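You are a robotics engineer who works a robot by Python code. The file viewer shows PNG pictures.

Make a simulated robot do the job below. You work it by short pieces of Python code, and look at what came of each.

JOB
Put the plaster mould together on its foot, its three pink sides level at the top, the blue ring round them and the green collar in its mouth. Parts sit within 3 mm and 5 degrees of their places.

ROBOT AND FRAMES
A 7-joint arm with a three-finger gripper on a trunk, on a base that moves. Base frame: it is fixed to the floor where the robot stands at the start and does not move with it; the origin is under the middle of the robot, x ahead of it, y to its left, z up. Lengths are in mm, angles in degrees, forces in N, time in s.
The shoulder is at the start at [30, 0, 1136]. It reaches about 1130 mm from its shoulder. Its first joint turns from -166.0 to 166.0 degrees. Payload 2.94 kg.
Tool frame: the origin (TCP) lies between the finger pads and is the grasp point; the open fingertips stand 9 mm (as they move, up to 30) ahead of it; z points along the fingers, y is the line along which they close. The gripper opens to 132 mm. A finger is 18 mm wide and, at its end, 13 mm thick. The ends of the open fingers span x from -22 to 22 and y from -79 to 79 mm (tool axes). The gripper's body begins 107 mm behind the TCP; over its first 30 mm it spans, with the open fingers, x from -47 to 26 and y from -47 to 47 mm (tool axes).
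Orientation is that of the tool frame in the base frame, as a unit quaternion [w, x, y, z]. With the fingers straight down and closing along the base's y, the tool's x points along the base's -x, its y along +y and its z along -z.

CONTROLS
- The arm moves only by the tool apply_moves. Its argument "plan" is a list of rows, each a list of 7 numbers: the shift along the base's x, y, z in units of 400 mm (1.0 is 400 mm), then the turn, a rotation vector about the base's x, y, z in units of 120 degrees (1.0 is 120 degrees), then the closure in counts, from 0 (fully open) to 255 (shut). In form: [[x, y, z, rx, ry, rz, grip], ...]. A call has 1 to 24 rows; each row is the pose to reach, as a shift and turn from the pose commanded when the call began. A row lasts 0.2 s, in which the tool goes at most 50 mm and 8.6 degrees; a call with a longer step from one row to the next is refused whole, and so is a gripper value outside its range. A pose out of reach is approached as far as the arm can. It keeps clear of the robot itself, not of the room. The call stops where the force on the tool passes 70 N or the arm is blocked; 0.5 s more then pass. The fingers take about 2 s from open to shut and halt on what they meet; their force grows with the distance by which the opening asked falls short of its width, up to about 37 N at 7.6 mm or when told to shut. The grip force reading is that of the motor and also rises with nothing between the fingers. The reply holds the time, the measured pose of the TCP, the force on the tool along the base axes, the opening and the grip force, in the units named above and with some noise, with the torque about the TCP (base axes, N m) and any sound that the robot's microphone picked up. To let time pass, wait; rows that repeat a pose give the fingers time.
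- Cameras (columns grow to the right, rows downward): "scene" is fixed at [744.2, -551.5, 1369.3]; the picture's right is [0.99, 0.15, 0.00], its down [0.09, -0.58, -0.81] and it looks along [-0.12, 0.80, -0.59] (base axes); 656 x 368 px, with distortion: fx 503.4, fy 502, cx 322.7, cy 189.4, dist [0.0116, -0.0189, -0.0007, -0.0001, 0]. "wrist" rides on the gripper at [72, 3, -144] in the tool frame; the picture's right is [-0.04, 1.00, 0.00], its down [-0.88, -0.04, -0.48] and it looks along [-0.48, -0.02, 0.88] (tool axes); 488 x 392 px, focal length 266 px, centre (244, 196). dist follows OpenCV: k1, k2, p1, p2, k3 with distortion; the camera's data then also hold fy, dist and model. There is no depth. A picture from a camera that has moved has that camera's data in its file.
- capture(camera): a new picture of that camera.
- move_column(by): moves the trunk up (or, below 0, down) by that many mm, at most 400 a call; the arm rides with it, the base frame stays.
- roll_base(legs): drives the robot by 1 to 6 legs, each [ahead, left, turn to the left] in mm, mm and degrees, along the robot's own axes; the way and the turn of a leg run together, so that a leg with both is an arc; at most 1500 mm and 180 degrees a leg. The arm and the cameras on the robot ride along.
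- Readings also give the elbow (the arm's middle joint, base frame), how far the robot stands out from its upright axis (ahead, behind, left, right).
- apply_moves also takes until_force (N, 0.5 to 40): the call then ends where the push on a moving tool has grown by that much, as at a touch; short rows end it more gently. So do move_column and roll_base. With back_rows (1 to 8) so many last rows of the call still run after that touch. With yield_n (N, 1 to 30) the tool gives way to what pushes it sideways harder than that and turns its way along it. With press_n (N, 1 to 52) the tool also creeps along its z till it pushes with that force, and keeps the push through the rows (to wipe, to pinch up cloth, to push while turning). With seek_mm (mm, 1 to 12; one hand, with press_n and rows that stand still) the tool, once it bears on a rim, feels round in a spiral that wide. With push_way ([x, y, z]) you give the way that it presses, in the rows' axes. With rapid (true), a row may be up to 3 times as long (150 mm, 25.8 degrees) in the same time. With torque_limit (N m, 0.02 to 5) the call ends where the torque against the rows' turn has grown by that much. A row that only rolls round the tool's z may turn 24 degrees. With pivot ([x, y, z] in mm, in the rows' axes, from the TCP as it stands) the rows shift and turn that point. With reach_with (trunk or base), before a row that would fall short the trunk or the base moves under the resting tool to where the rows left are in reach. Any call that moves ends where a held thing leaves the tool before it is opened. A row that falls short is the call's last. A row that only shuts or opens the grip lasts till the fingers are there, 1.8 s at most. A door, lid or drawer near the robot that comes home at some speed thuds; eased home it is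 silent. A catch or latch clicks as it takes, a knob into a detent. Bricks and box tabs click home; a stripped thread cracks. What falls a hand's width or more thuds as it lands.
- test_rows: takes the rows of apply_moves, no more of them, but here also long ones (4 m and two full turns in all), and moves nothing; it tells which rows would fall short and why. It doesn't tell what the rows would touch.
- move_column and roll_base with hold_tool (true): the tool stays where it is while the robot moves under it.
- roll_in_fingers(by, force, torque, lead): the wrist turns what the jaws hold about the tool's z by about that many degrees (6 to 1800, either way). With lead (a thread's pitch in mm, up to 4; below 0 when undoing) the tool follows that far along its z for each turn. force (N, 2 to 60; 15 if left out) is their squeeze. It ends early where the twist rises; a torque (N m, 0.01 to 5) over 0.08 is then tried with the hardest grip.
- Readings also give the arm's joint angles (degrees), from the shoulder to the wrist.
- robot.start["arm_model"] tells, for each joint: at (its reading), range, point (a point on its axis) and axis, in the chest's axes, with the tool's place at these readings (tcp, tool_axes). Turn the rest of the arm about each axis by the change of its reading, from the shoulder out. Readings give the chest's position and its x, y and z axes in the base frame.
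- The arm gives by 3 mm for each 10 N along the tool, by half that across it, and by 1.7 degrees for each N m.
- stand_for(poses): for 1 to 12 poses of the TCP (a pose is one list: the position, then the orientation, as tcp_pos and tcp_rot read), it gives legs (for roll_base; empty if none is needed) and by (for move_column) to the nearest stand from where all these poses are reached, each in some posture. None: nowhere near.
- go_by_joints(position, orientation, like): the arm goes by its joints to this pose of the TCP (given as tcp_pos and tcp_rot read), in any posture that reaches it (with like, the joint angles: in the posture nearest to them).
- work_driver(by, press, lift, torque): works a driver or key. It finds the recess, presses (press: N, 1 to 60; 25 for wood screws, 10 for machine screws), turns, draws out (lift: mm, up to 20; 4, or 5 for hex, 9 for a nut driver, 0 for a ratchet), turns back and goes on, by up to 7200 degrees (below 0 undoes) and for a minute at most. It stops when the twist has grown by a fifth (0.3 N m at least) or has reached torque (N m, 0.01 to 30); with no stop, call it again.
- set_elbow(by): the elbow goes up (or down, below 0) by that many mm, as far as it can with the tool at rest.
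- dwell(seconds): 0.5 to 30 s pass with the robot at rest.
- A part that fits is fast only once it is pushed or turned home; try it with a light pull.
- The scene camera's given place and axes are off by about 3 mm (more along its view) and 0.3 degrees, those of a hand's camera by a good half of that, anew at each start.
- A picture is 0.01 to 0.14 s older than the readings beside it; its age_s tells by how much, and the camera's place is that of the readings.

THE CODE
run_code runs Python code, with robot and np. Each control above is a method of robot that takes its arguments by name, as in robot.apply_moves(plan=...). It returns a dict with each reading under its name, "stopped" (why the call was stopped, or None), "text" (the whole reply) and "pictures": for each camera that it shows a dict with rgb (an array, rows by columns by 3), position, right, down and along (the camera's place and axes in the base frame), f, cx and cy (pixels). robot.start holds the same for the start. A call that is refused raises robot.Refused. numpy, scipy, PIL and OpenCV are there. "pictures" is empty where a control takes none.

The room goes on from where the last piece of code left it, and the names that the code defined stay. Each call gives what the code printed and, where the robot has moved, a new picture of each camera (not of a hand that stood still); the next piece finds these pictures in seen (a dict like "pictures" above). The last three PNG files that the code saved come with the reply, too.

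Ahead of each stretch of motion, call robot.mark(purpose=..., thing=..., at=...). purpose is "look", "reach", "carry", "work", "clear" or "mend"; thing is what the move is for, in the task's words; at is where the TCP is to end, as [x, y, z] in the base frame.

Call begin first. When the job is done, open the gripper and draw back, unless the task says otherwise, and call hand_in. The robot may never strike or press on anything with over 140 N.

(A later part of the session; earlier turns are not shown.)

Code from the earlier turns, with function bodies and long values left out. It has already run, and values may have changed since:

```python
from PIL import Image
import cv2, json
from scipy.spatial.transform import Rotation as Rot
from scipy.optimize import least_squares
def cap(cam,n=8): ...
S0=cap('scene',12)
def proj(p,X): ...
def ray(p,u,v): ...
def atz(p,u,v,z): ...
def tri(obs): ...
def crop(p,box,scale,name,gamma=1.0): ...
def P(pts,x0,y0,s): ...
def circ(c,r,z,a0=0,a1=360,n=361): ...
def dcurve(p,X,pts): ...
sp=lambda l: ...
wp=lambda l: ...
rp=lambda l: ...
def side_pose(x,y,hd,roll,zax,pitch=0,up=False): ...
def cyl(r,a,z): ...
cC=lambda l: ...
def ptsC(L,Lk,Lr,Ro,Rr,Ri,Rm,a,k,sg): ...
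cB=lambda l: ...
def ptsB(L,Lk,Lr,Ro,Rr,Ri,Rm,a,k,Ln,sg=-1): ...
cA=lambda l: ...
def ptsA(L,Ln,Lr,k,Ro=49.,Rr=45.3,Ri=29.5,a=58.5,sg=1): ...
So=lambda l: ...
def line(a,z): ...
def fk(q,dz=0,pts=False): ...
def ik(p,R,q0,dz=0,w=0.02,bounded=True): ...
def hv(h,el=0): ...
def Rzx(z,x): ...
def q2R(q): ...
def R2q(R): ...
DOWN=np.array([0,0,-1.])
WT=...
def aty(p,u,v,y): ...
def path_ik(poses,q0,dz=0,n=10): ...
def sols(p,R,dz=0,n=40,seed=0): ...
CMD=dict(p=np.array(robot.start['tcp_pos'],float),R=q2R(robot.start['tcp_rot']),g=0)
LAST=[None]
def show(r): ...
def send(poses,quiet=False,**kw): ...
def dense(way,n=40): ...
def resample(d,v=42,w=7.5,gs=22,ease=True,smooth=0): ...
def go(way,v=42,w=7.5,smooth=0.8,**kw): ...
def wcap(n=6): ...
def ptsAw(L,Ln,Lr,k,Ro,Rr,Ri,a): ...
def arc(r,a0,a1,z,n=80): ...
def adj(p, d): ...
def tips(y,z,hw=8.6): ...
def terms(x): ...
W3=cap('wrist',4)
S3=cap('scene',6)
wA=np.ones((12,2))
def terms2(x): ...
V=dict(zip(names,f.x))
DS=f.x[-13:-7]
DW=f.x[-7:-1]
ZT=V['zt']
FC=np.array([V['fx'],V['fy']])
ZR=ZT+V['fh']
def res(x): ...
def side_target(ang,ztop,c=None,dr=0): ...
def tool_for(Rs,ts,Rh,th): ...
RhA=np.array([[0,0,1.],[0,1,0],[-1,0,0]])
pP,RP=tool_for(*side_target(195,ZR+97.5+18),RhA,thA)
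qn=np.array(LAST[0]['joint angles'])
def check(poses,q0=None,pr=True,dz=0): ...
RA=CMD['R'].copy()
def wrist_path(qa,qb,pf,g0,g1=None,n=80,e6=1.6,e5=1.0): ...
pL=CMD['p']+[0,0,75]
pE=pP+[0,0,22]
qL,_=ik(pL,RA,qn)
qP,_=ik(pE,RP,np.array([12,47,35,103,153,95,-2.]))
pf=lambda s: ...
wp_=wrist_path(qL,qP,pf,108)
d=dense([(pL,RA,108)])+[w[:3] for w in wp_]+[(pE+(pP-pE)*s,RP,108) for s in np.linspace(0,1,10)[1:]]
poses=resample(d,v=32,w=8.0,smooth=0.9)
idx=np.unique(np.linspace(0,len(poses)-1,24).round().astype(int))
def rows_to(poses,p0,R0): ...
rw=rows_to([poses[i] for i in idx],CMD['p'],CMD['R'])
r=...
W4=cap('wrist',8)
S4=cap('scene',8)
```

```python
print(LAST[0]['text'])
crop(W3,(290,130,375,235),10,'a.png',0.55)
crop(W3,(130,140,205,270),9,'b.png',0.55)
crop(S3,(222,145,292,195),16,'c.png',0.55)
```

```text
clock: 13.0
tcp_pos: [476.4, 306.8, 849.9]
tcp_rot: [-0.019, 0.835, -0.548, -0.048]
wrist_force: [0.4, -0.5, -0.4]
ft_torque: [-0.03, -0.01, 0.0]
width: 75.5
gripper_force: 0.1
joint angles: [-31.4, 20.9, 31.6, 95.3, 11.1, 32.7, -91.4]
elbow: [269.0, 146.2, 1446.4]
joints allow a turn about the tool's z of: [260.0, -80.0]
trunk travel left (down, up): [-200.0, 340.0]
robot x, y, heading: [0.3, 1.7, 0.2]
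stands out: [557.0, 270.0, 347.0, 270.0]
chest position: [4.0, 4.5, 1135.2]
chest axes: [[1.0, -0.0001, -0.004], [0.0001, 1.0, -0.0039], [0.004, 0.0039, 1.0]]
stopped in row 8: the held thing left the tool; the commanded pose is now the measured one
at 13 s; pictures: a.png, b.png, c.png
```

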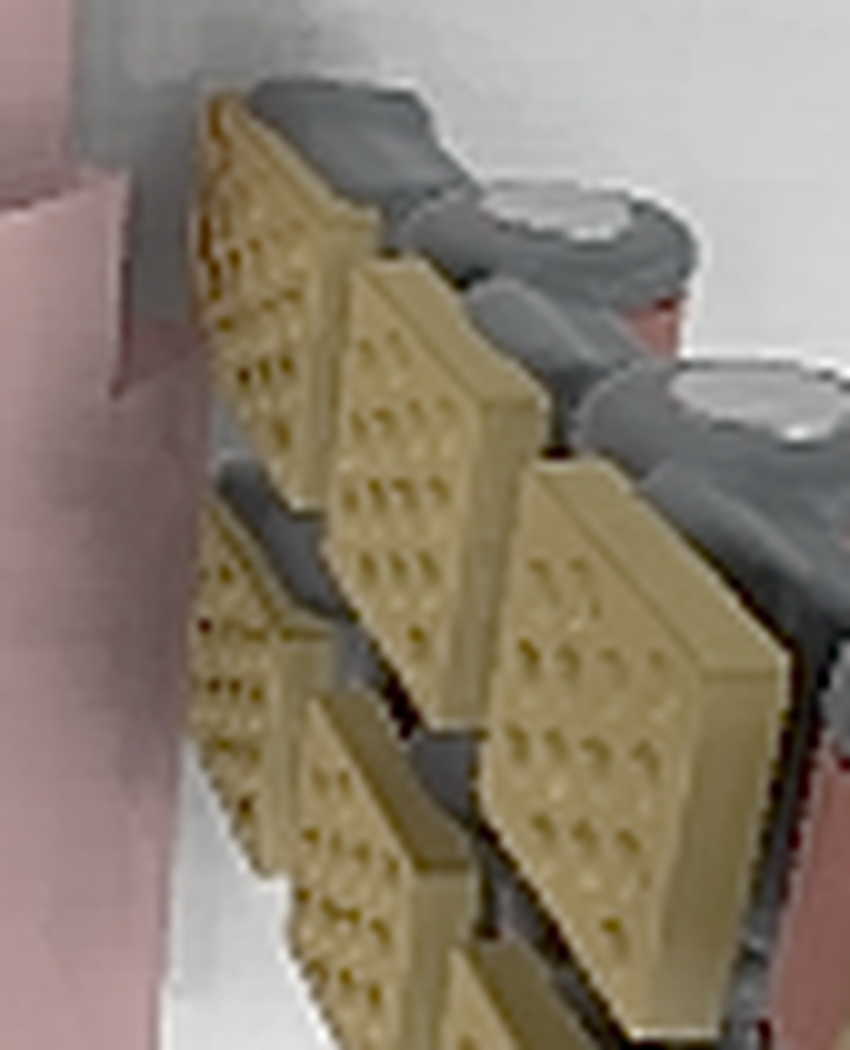

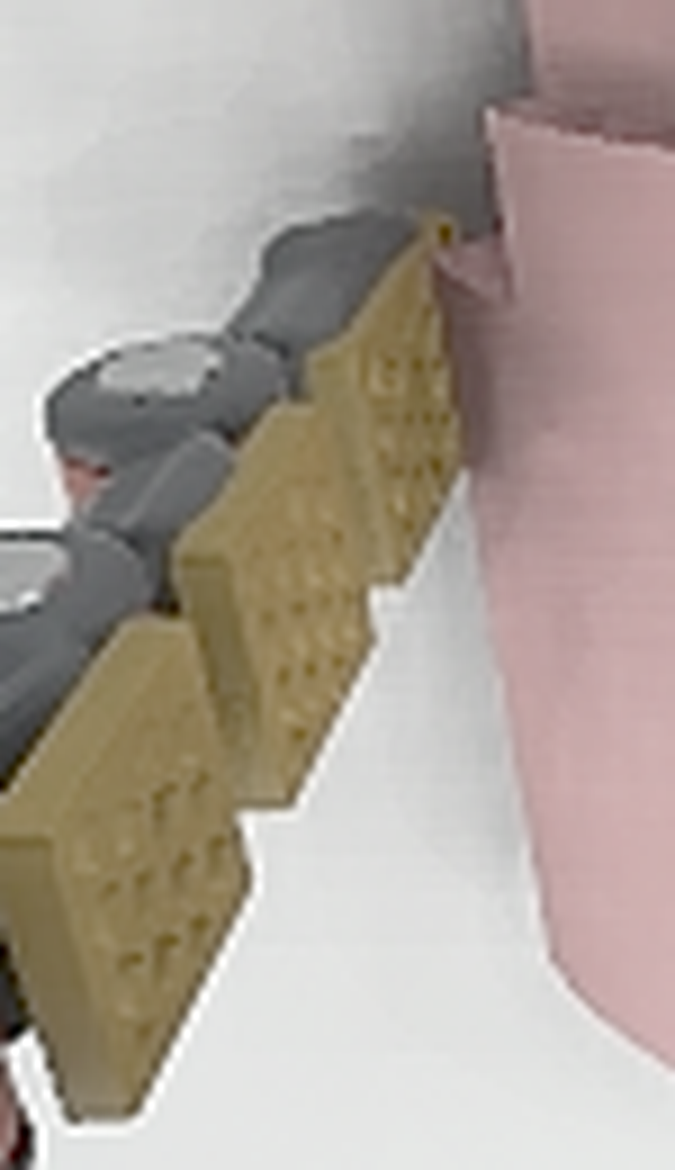

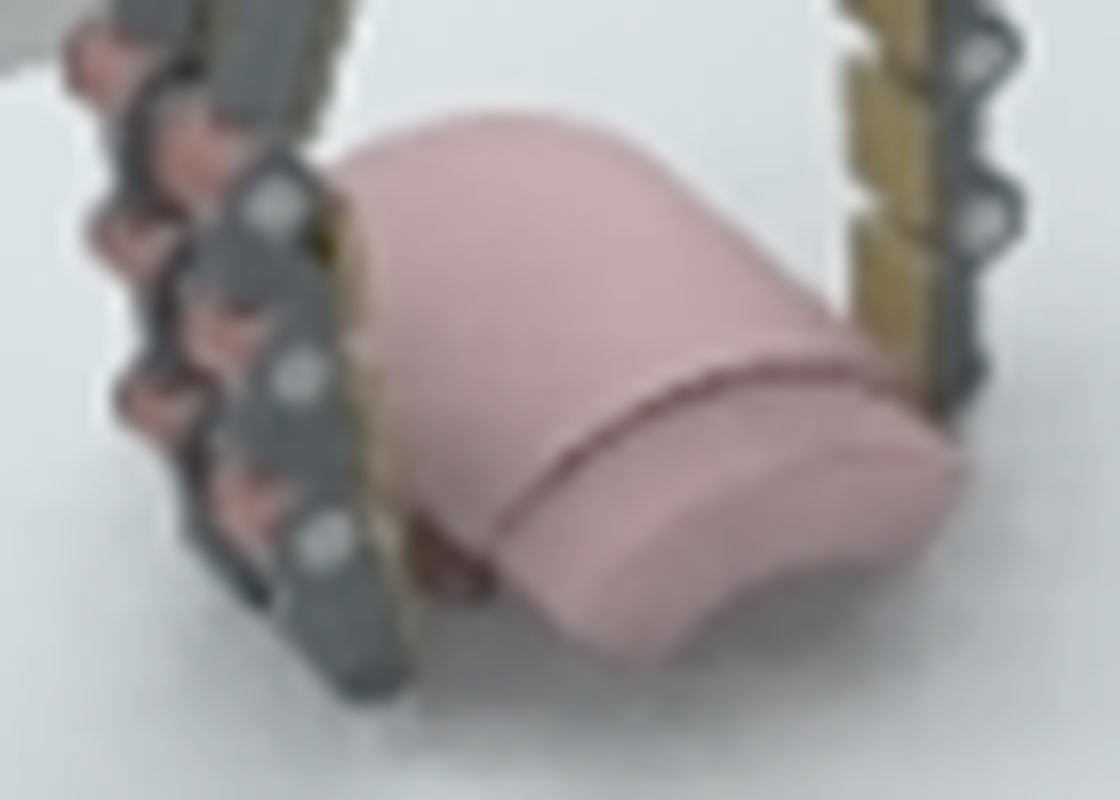

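```python
crop(W4,(208,88,318,218),8,'a.png',1.0)
crop(S4,(217,140,287,200),14,'b.png',0.8)
```

```text
at 13 s; pictures: a.png, b.png
```

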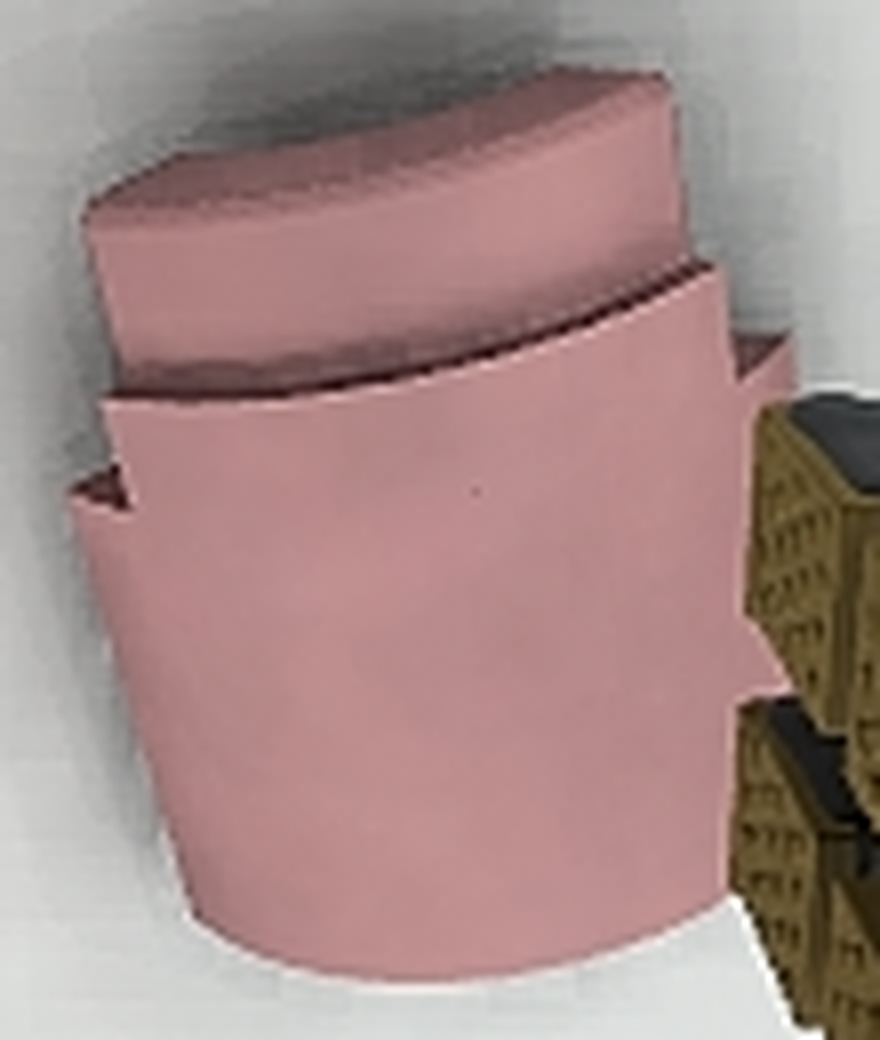

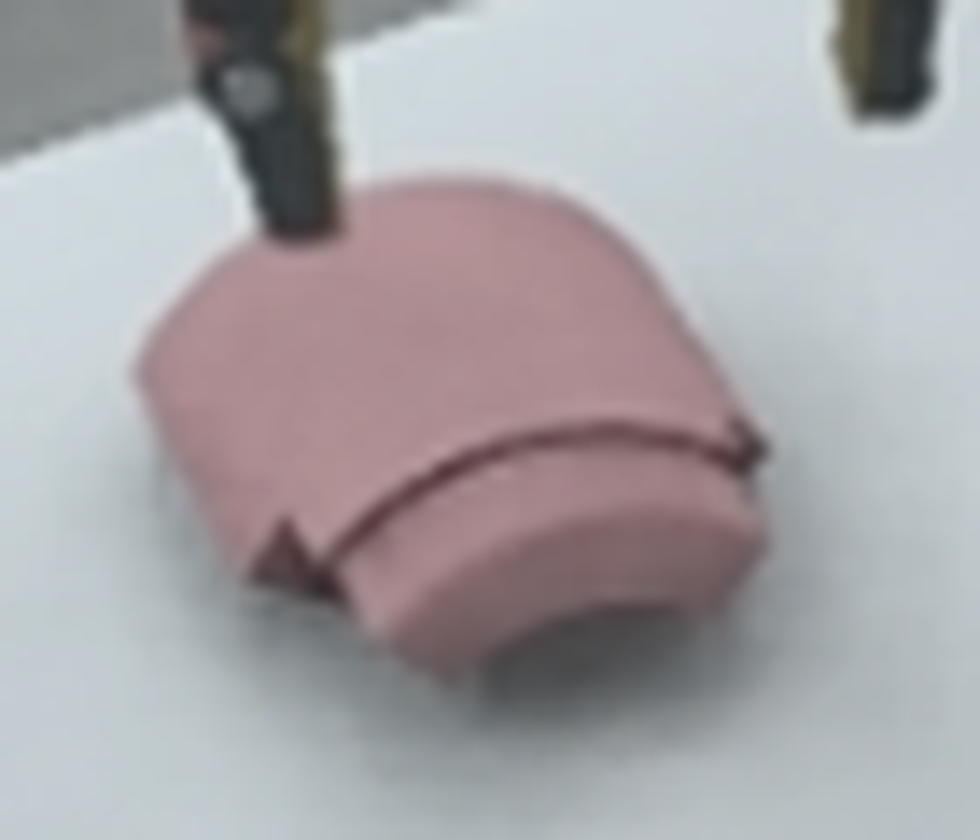

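```python
o4=P([(68,495),(132,513),(103,403),(128,390),(84,218),(193,913),(793,338),(737,382),(718,265),(692,258),(670,85),(0,0)],208,88,8)
w4=wA.copy();w4[11]=0
arcb4=P([(430,982),(280,960),(620,945)],208,88,8);arcr4=P([(300,398),(550,345)],208,88,8)
in4=P([(178,155),(560,68)],208,88,8)
oS4=P([(133,372),(245,578),(290,513),(322,560),(335,565),(380,635),(455,682),(768,540),(765,450),(715,612)],217,140,14)
p4=adj(W4,DW);s=adj(S0,DS)
GA=[V[q] for q in 'L Ln Lr k So Sr a'.split()]
def res(x):
    L,Ln,Lr,k,Ro,Rr,a=GA;L=x[4];Rm=x[5]
    R,t=side_pose(*x[:3],0,x[3],up=True);tf=lambda X:X@R.T+t
    return np.concatenate([((proj(p4,tf(ptsAw(L,Ln,Lr,k,Ro,Rr,29.5,a)))-o4)*w4).ravel(),dcurve(p4,tf(arc(Ro,-a,a,-L)),arcb4),dcurve(p4,tf(arc(Ro,-a,a,-Lr)),arcr4),
      (proj(p4,tf(np.array([cyl(Rm,-(a-k),0),cyl(Rm,a-k,0)])))-in4).ravel(),(proj(s,tf(ptsA(L,Ln,Lr,k,Ro,Rr,Rm,a)))-oS4).ravel()])
f=least_squares(res,[480,300,-58,727,97,29]);print(f.x,f.fun);XA=f.x
print(ZT-29.5*np.cos(np.radians(V['a'])))
```

```text
[475.56 282.47 -56.8  728.17  98.04  30.11] [ 0.01 -0.32  0.45 -0.03  0.05 -0.77  0.37 -0.36  0.33 -0.21  0.26  0.17 -0.35 -0.16 -0.4   0.18  0.41 -0.17 -0.49  0.08 -0.16  0.08  0.    0.   -0.35  0.01
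  0.02 -0.   -0.28  0.14  0.32 -0.35  0.49 -0.02 -0.28  0.05  0.08  0.24 -0.58 -0.12 -0.46  0.48  0.05  0.02  0.01 -0.2  -0.46  0.56 -0.24 -1.08 -0.09  0.14
 -0.22]
728.3515098004842
at 13 s; pictures: none, as the robot has not moved
```

```python
RA=Rzx(DOWN,hv(XA[2]));gA=np.array([XA[0],XA[1],0])-51*hv(XA[2])
robot.mark(purpose='mend',thing='long pink side',at=[float(gA[0]),float(gA[1]),764])
r=go([(gA+[0,0,818],RA,68),(gA+[0,0,772],RA,70)],v=25,smooth=0.5)
W5=cap('wrist',4);W5['r']=r
def overlay(p,curves,box,sc,name,gamma=0.8,col=(0,255,0)):
    a=(255*(p['rgb']/255.)**gamma).astype(np.uint8)
    im=np.array(Image.fromarray(a).crop(box).resize(((box[2]-box[0])*sc,(box[3]-box[1])*sc),Image.LANCZOS))
    for c in curves:
        cc=col
        if isinstance(c,tuple): c,cc=c
        uv=(proj(p,c)-box[:2])*sc-0.5
        cv2.polylines(im,[np.round(uv*16).astype(np.int32)],False,cc,1,cv2.LINE_AA,4)
    Image.fromarray(im).save(name)
def side_wire(L,kn,kp,Ro=49.3,Rr=45.,Ri=29.7,a=59.7,k=16.3,Ln=33.8,Lr=20.):
    an=-(a+kn*k);ap=a+kp*k;c=[]
    c+=[arc(Ro,-a,a,-L),arc(Ri,-a,a,-L),arc(Rr,an,ap,0),arc(Ri,an,ap,0),arc(Ro,an,ap,-Lr),arc(Rr,an,ap,-Lr)]
    for a0,a1 in((-a,an),(a,ap)):
        c+=[np.array([cyl(Ro,a0,-L),cyl(Ro,a0,-Ln),cyl(Ro,a1,-Ln),cyl(Ro,a1,-Lr),cyl(Rr,a1,-Lr),cyl(Rr,a1,0),cyl(Ri,a1,0),cyl(Ri,a1,-Ln),cyl(Ri,a0,-Ln),cyl(Ri,a0,-L),cyl(Ro,a0,-L)])]
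    return c
R_,t_=side_pose(*XA[:3],0,XA[3],up=True)
overlay(adj(W5,DW),[c@R_.T+t_ for c in side_wire(98,-1,-1)],(130,70,370,300),4,'a.png')
print(gA)
```

```text
t 14.4 pos [447.6, 324.9, 771.7] rot [0.002, 0.879, -0.476, 0.0] F [0.2, 0.5, -0.2] T [-0.01, -0.03, 0.0] w 96.4 gf 0.1 q [-37.9, 26.7, 35.3, 94.0, -0.3, 23.7, -85.0] stopped None
    joints allow a turn about the tool's z of [250.0, -80.0]
[447.64 325.15   0.  ]
at 14 s; pictures: scene, wrist, a.png
```

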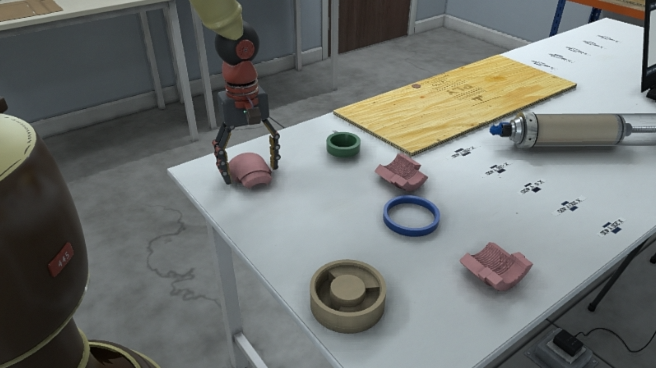

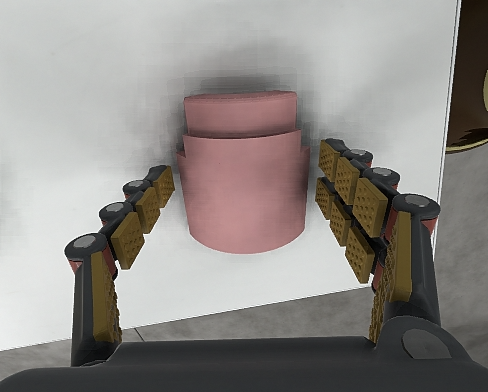

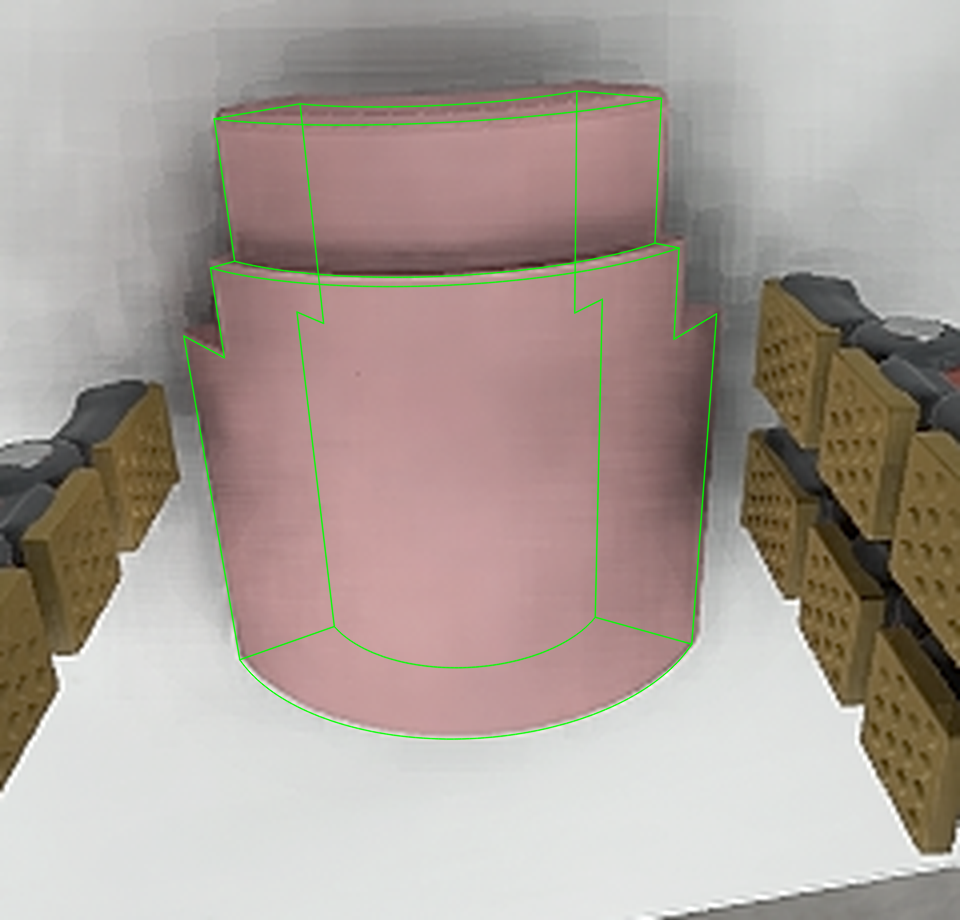

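```python
p0=CMD['p']+1.2*hv(XA[2]);p0[2]=764.3
r=send([(p0+[0,0,3],RA,74),(p0,RA,78),(p0,RA,112),(p0,RA,112),(p0,RA,112)])
W6=cap('wrist',3);W6['r']=r
r=send([(p0+[0,0,4],RA,112),(p0+[0,0,12],RA,112),(p0+[0,0,12],RA,112),(p0+[0,0,12],RA,112),(p0+[0,0,12],RA,112)])
W7=cap('wrist',3);W7['r']=r
crop(W6,(130,70,370,300),4,'a.png',0.7);crop(W7,(130,70,370,300),4,'b.png',0.7)
S7=cap('scene',4);crop(S7,(205,130,290,200),12,'c.png',0.7)
```

```text
t 16.3 pos [447.9, 324.1, 766.3] rot [-0.001, 0.879, -0.476, 0.001] F [-1.7, -0.2, 2.4] T [-0.08, 0.13, 0.0] w 85.8 gf 36.4 q [-37.7, 27.4, 35.6, 93.6, -0.2, 23.1, -85.3] stopped None
    mean force [-1.49, -0.62, 3.57]
    joints allow a turn about the tool's z of [250.0, -80.0]
t 17.4 pos [450.0, 323.0, 775.0] rot [-0.001, 0.879, -0.476, 0.003] F [-0.1, -0.2, -1.8] T [0.0, 0.01, 0.02] w 85.8 gf 36.8 q [-37.7, 26.1, 35.3, 94.4, -0.4, 23.6, -85.1] stopped None
    mean force [-0.2, -0.22, -1.18]
    joints allow a turn about the tool's z of [250.0, -80.0]
at 17 s; pictures: scene, wrist, a.png, b.png, c.png
```

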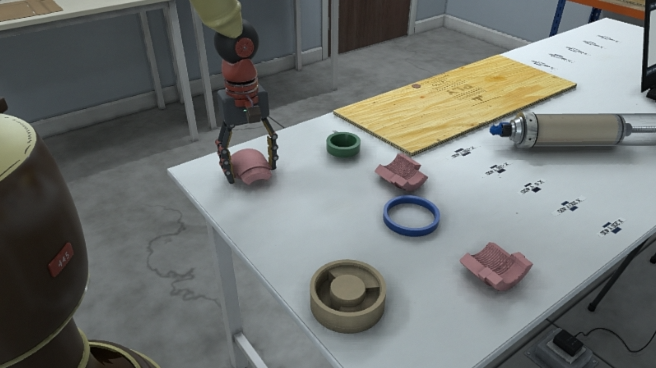

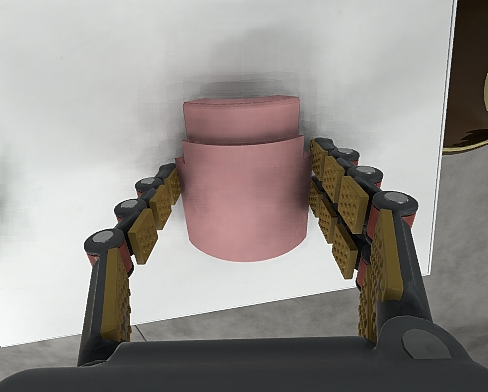

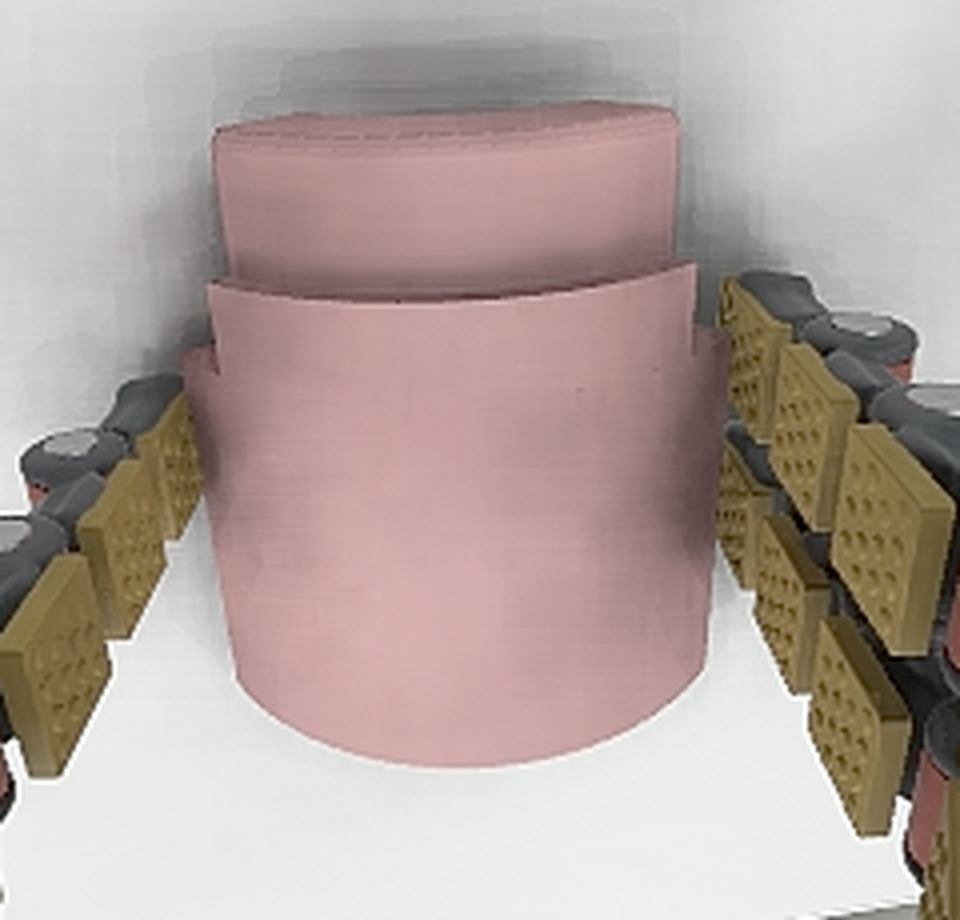

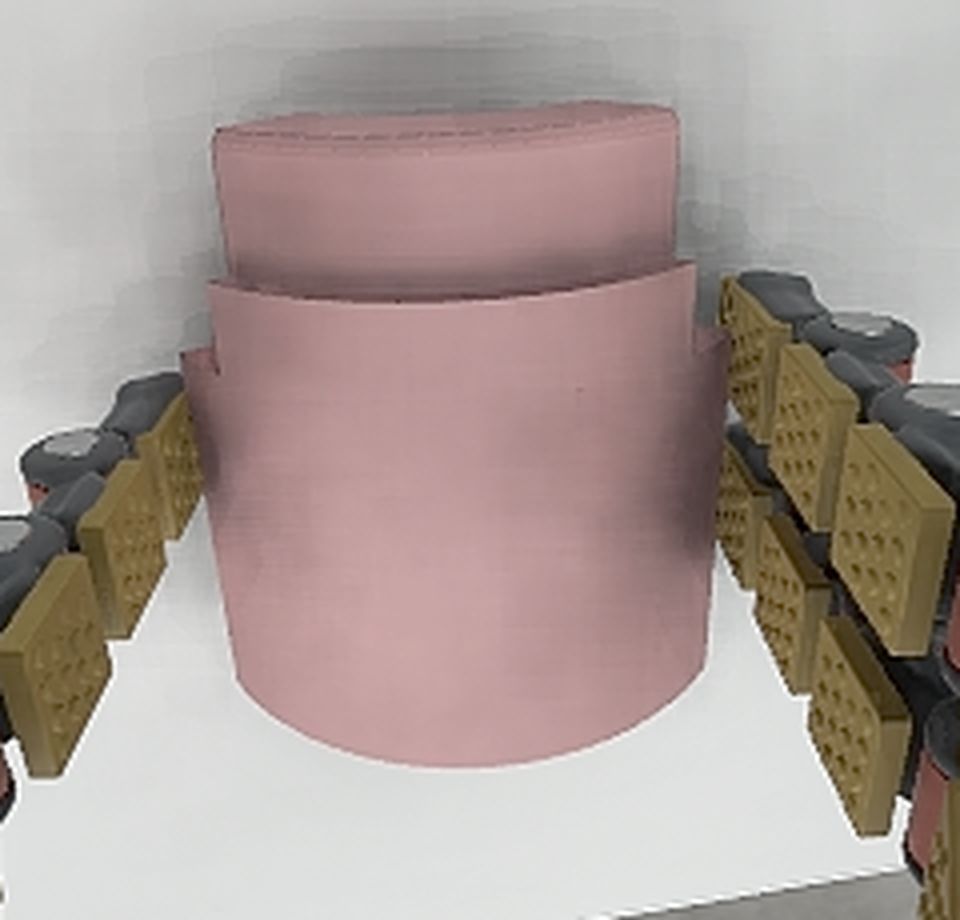

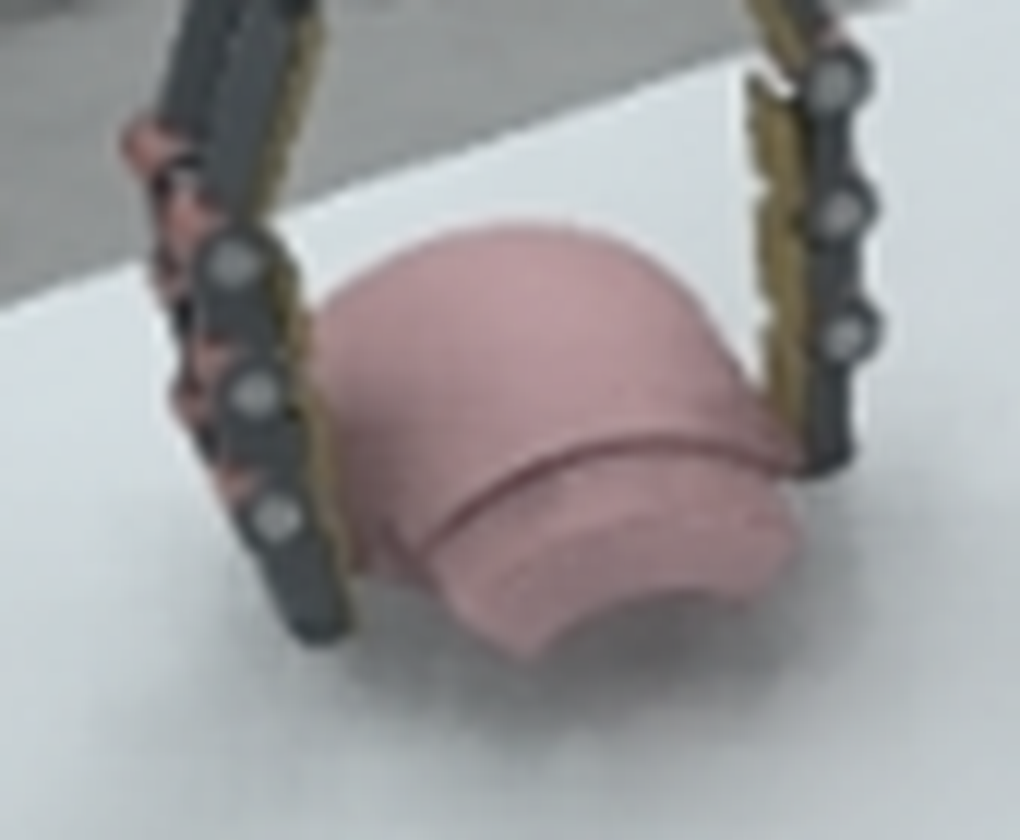

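```python
r=robot.dwell(seconds=1.5);show(r)
W8=cap('wrist',3);W8['r']=LAST[0]
def flow(a,b,box):
    x0,y0,x1,y1=box
    A_=cv2.cvtColor(a['f32'][y0:y1,x0:x1],cv2.COLOR_RGB2GRAY);B_=cv2.cvtColor(b['f32'][y0:y1,x0:x1],cv2.COLOR_RGB2GRAY)
    w=np.eye(2,3,dtype=np.float32);cc,w=cv2.findTransformECC(A_,B_,w,cv2.MOTION_TRANSLATION);return w[:,2],round(cc,3)
for box in((178,92,215,160),(270,90,308,150),(200,240,300,268)): print(flow(W6,W8,box),flow(W7,W8,box))
o6=P([(181,354),(219,375),(208,285),(230,279),(214,136),(238,684),(729,333),(693,352),(697,264),(674,264),(679,115),(706,668)],130,70,4)
arcb6=P([(470,768),(330,742),(620,738)],130,70,4);arcr6=P([(400,304),(560,293)],130,70,4)
wt=adj(WT,DW)
def fit_inhand(o,ab,ar,L=97.5):
    def res(x):
        R=Rot.from_rotvec(np.radians(x[3:6])).as_matrix()@RhA;tf=lambda X:X@R.T+x[:3]
        _,Ln,Lr,k,Ro,Rr,a=GA
        return np.concatenate([((proj(wt,tf(ptsAw(L,Ln,Lr,k,Ro,Rr,29.5,a)))-o)*wA).ravel(),dcurve(wt,tf(arc(Ro,-a,a,-L)),ab),dcurve(wt,tf(arc(Ro,-a,a,-Lr)),ar),x[3:5]*1])
    f=least_squares(res,[50,0,38,0,0,0]);print(f.x,np.abs(f.fun).max());return f.x
xh=fit_inhand(o6,arcb6,arcr6)
```

```text
t 18.9 pos [449.9, 323.1, 774.9] rot [-0.001, 0.879, -0.476, 0.003] F [0.6, -0.4, -1.0] T [-0.03, -0.02, -0.02] w 85.8 gf 36.6 q [-37.7, 26.1, 35.3, 94.4, -0.5, 23.6, -85.0] stopped None
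    mean force [-0.05, 0.17, -1.42]
(array([3.22, 0.36], dtype=float32), 0.859) (array([-0.03,  0.  ], dtype=float32), 1.0)
(array([-1.12,  0.36], dtype=float32), 0.941) (array([-0.02,  0.  ], dtype=float32), 1.0)
(array([ 0.  , -0.12], dtype=float32), 0.996) (array([-0.02,  0.  ], dtype=float32), 1.0)
[49.91 -0.06 37.11  0.04 -0.26 -0.02] 1.3439015227905113
at 19 s; pictures: scene, wrist
```

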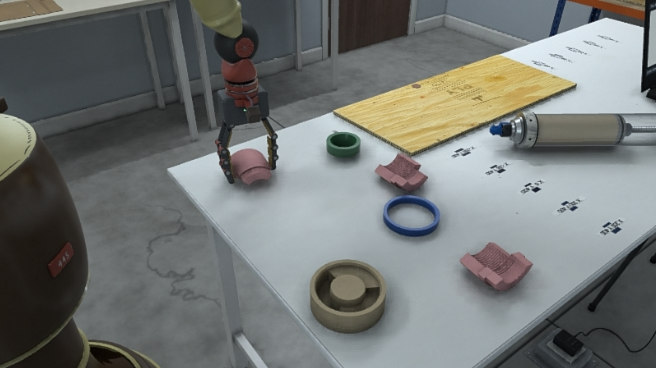

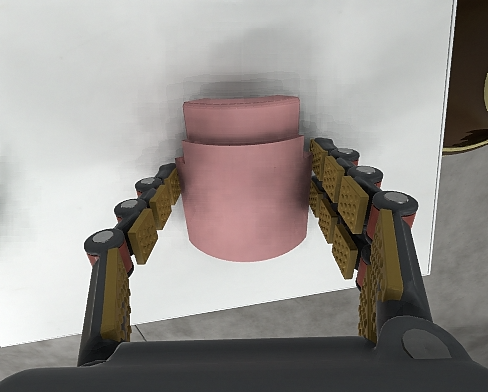

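```python
thA=np.array([49.9,-0.1,37.6]);LA=97.5
pP,RP=tool_for(*side_target(195,ZR+LA+14),RhA,thA)
qn=np.array(LAST[0]['joint angles']);RA=CMD['R'].copy()
pL=CMD['p']+[0,0,18];pE=pP+[0,0,10]
qL,_=ik(pL,RA,qn);qP,_=ik(pE,RP,np.array([12,47,35,103,153,95,-2.]))
pf=lambda s:pL+(pE-pL)*s+np.array([-5,20,24])*np.sin(np.pi*s)
wp_=wrist_path(qL,qP,pf,112)
d=dense([(pL,RA,112)])+[w[:3] for w in wp_]+[(pE+(pP-pE)*s,RP,112) for s in np.linspace(0,1,10)[1:]]
poses=resample(d,v=30,w=7.6,smooth=0.9);print(len(poses))
HAND=np.array([[x,y,z] for x in(-22,22) for y in(-58,58) for z in(24,-60)]+[[x,y,-107] for x in(-47,26) for y in(-47,47)]+[[x,y,z] for x in(60,100) for y in(-20,20) for z in(-135,-175)])
PA_=np.concatenate(side_wire(LA,-1,-1))@RhA.T+thA
for p,R,g in poses[::3]+poses[-1:]:
    X=np.concatenate([HAND,PA_])@R.T+p;near=np.linalg.norm(X[:,:2]-FC,axis=1)<70
    print(p.round(0),'over table %.0f'%(X[:,2].min()-ZT),'over rim',(X[near,2].min()-ZR).round(0) if near.any() else None)
idx=np.unique(np.linspace(0,len(poses)-1,24).round().astype(int))
t_=robot.test_rows(plan=rows_to([poses[i] for i in idx],CMD['p'],CMD['R']))['text'];print(t_)
def pinkmask(p):
    a=p['rgb'].astype(int);return (a[...,0]-a[...,1]>18)&(a[...,0]-a[...,2]>12)&(abs(a[...,1]-a[...,2])<14)
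M8=pinkmask(W8)[85:275,170:315]
if t_.startswith('every'):
    robot.mark(purpose='carry',thing='long pink side',at=[float(pP[0]),float(pP[1]),802])
    r=send(poses[:18]);Wm=cap('wrist',2);Wm['r']=r
    Mm=pinkmask(Wm)[85:275,170:315];iou=(Mm&M8).sum()/(Mm|M8).sum();print('iou',iou)
    if not r['stopped'] and r['width']>84 and iou>0.9:
        r=send(poses[18:])
    W9=cap('wrist',8);W9['r']=r;S9=cap('scene',8)
    crop(Wm,(0,0,488,392),2,'c.png',0.8)
    crop(W9,(100,60,400,392),3,'a.png',0.8);crop(S9,(250,190,420,340),7,'b.png',0.7)
```

```text
39
[449. 324. 789.] over table 22 over rim None
[463. 304. 804.] over table 34 over rim None
[477. 284. 814.] over table 38 over rim None
[492. 263. 823.] over table 39 over rim None
[507. 242. 831.] over table 41 over rim None
[521. 220. 838.] over table 43 over rim None
[536. 197. 844.] over table 44 over rim None
[552. 174. 848.] over table 43 over rim None
[567. 148. 852.] over table 46 over rim None
[584. 121. 854.] over table 48 over rim None
[603.  89. 856.] over table 50 over rim None
[624.  53. 856.] over table 54 over rim 29.0
[650.   8. 854.] over table 60 over rim 22.0
[661. -12. 843.] over table 53 over rim 14.0
every row is in reach
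t 23.0 pos [532.1, 206.2, 842.7] rot [-0.016, -0.015, 0.948, 0.318] F [0.6, 0.7, -2.1] T [-0.04, -0.02, -0.01] w 85.8 gf 37.2 q [-4.8, 23.0, 36.8, 95.8, 62.4, 43.0, -51.2] stopped None
    joints allow a turn about the tool's z of [230.0, -130.0]
iou 0.9535788381742739
t 27.7 pos [660.2, -13.7, 842.9] rot [-0.095, 0.7, 0.094, 0.701] F [0.3, -0.1, -0.4] T [-0.02, 0.05, -0.02] w 85.8 gf 36.5 q [12.9, 41.6, 48.7, 94.6, 151.7, 94.7, -2.4] stopped None
    joints allow a turn about the tool's z of [170.0, -170.0]
at 28 s; pictures: scene, wrist, c.png, a.png, b.png
```

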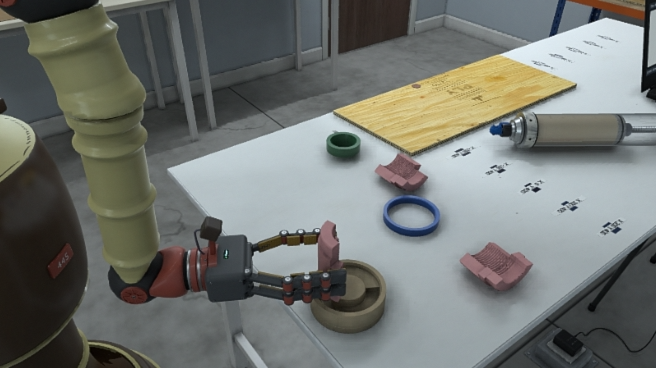

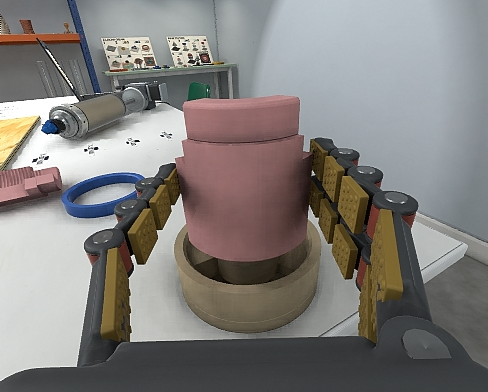

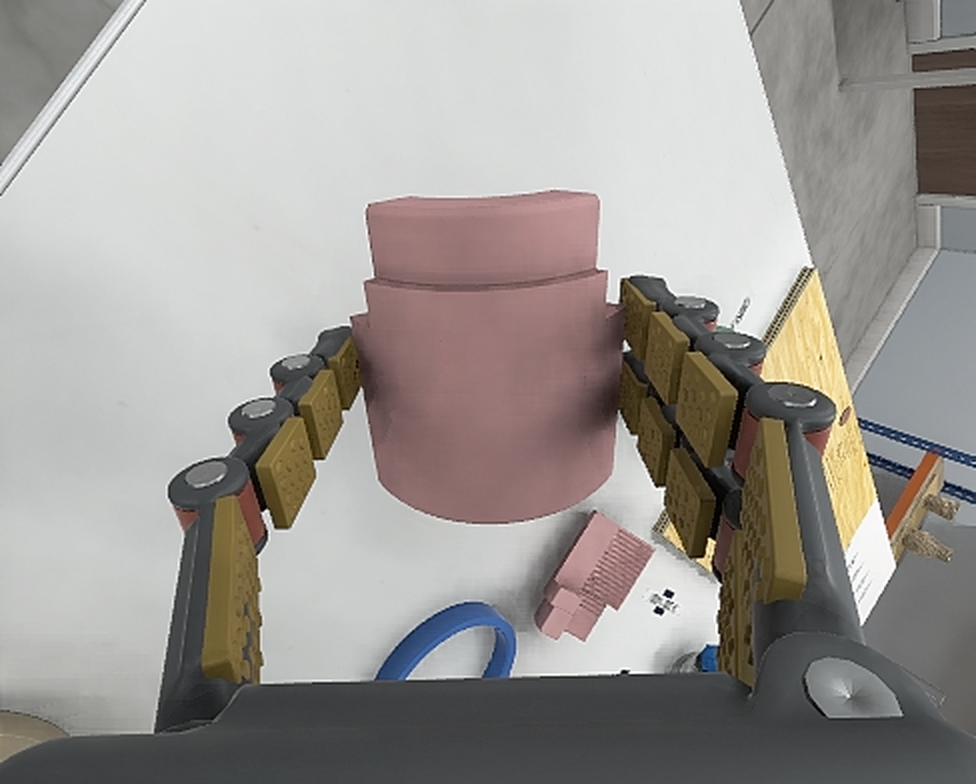

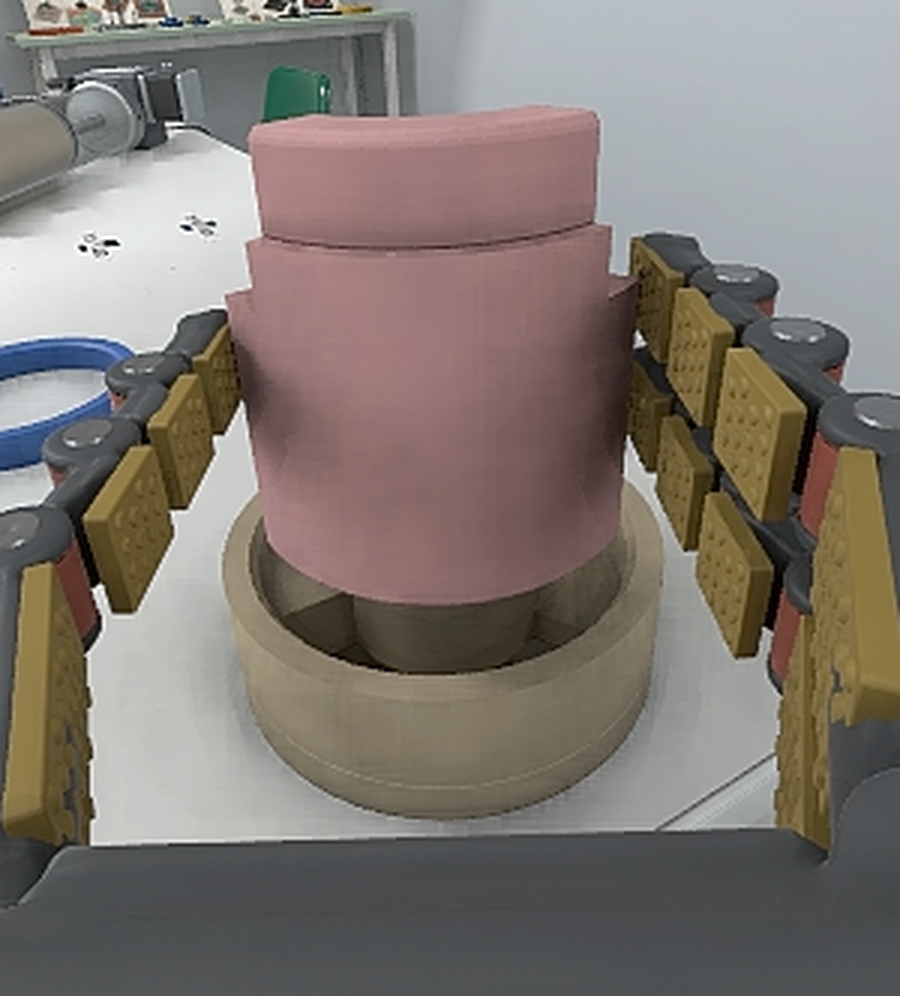

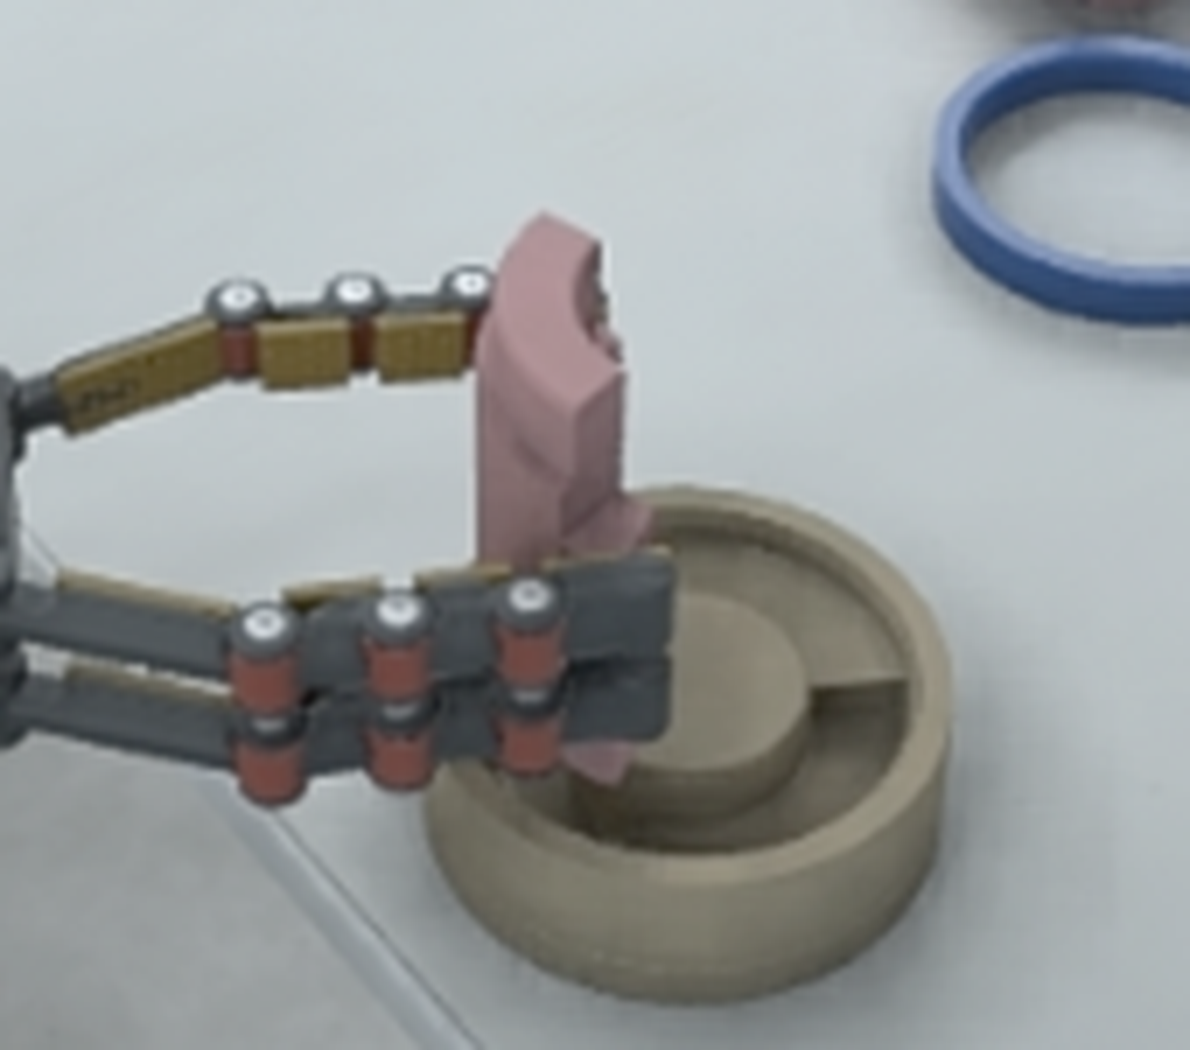

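```python
def foot_wire(c=None,zt=None,ang=15.):
    c=FC if c is None else c;zt=ZT if zt is None else zt;zr=zt+V['fh']
    w=[circ(c,V['Ro'],zr),circ(c,V['Ri'],zr),circ(c,V['Ro'],zt),circ(c,V['Rb'],zr+V['fs'])]
    for a,d0,d1 in((ang,7,18),(ang+120,7,28),(ang+240,18,28)):
        w.append(np.array([[c[0],c[1],zr]+cyl(r,a,-d) for r,d in((27.3,d0),(50.5,d0),(50.5,d1),(27.3,d1),(27.3,d0))]))
    return w
def pose_of(r): return q2R(r['tcp_rot']),np.array(r['tcp_pos'])
Rt9,pt9=pose_of(W9['r'])
wA9=[(c@RhA.T+thA)@Rt9.T+pt9 for c in side_wire(LA,-1,-1)]
fw=[(c,(0,120,255)) for c in foot_wire()]
overlay(adj(W9,DW),wA9+fw,(160,85,335,340),5,'a.png',0.6)
overlay(adj(S0,DS)|{'rgb':S9['rgb']},wA9+fw,(300,212,395,340),9,'b.png',0.7)
crop(W9,(165,210,330,340),7,'c.png',0.55)
print(Rt9,pt9+Rt9@thA,FC)
```

```text
[[-0.    0.26  0.96]
 [-0.   -0.96  0.26]
 [ 1.   -0.    0.  ]] [696.37  -3.72 892.86] [697.79  -1.69]
at 28 s; pictures: a.png, b.png, c.png
```

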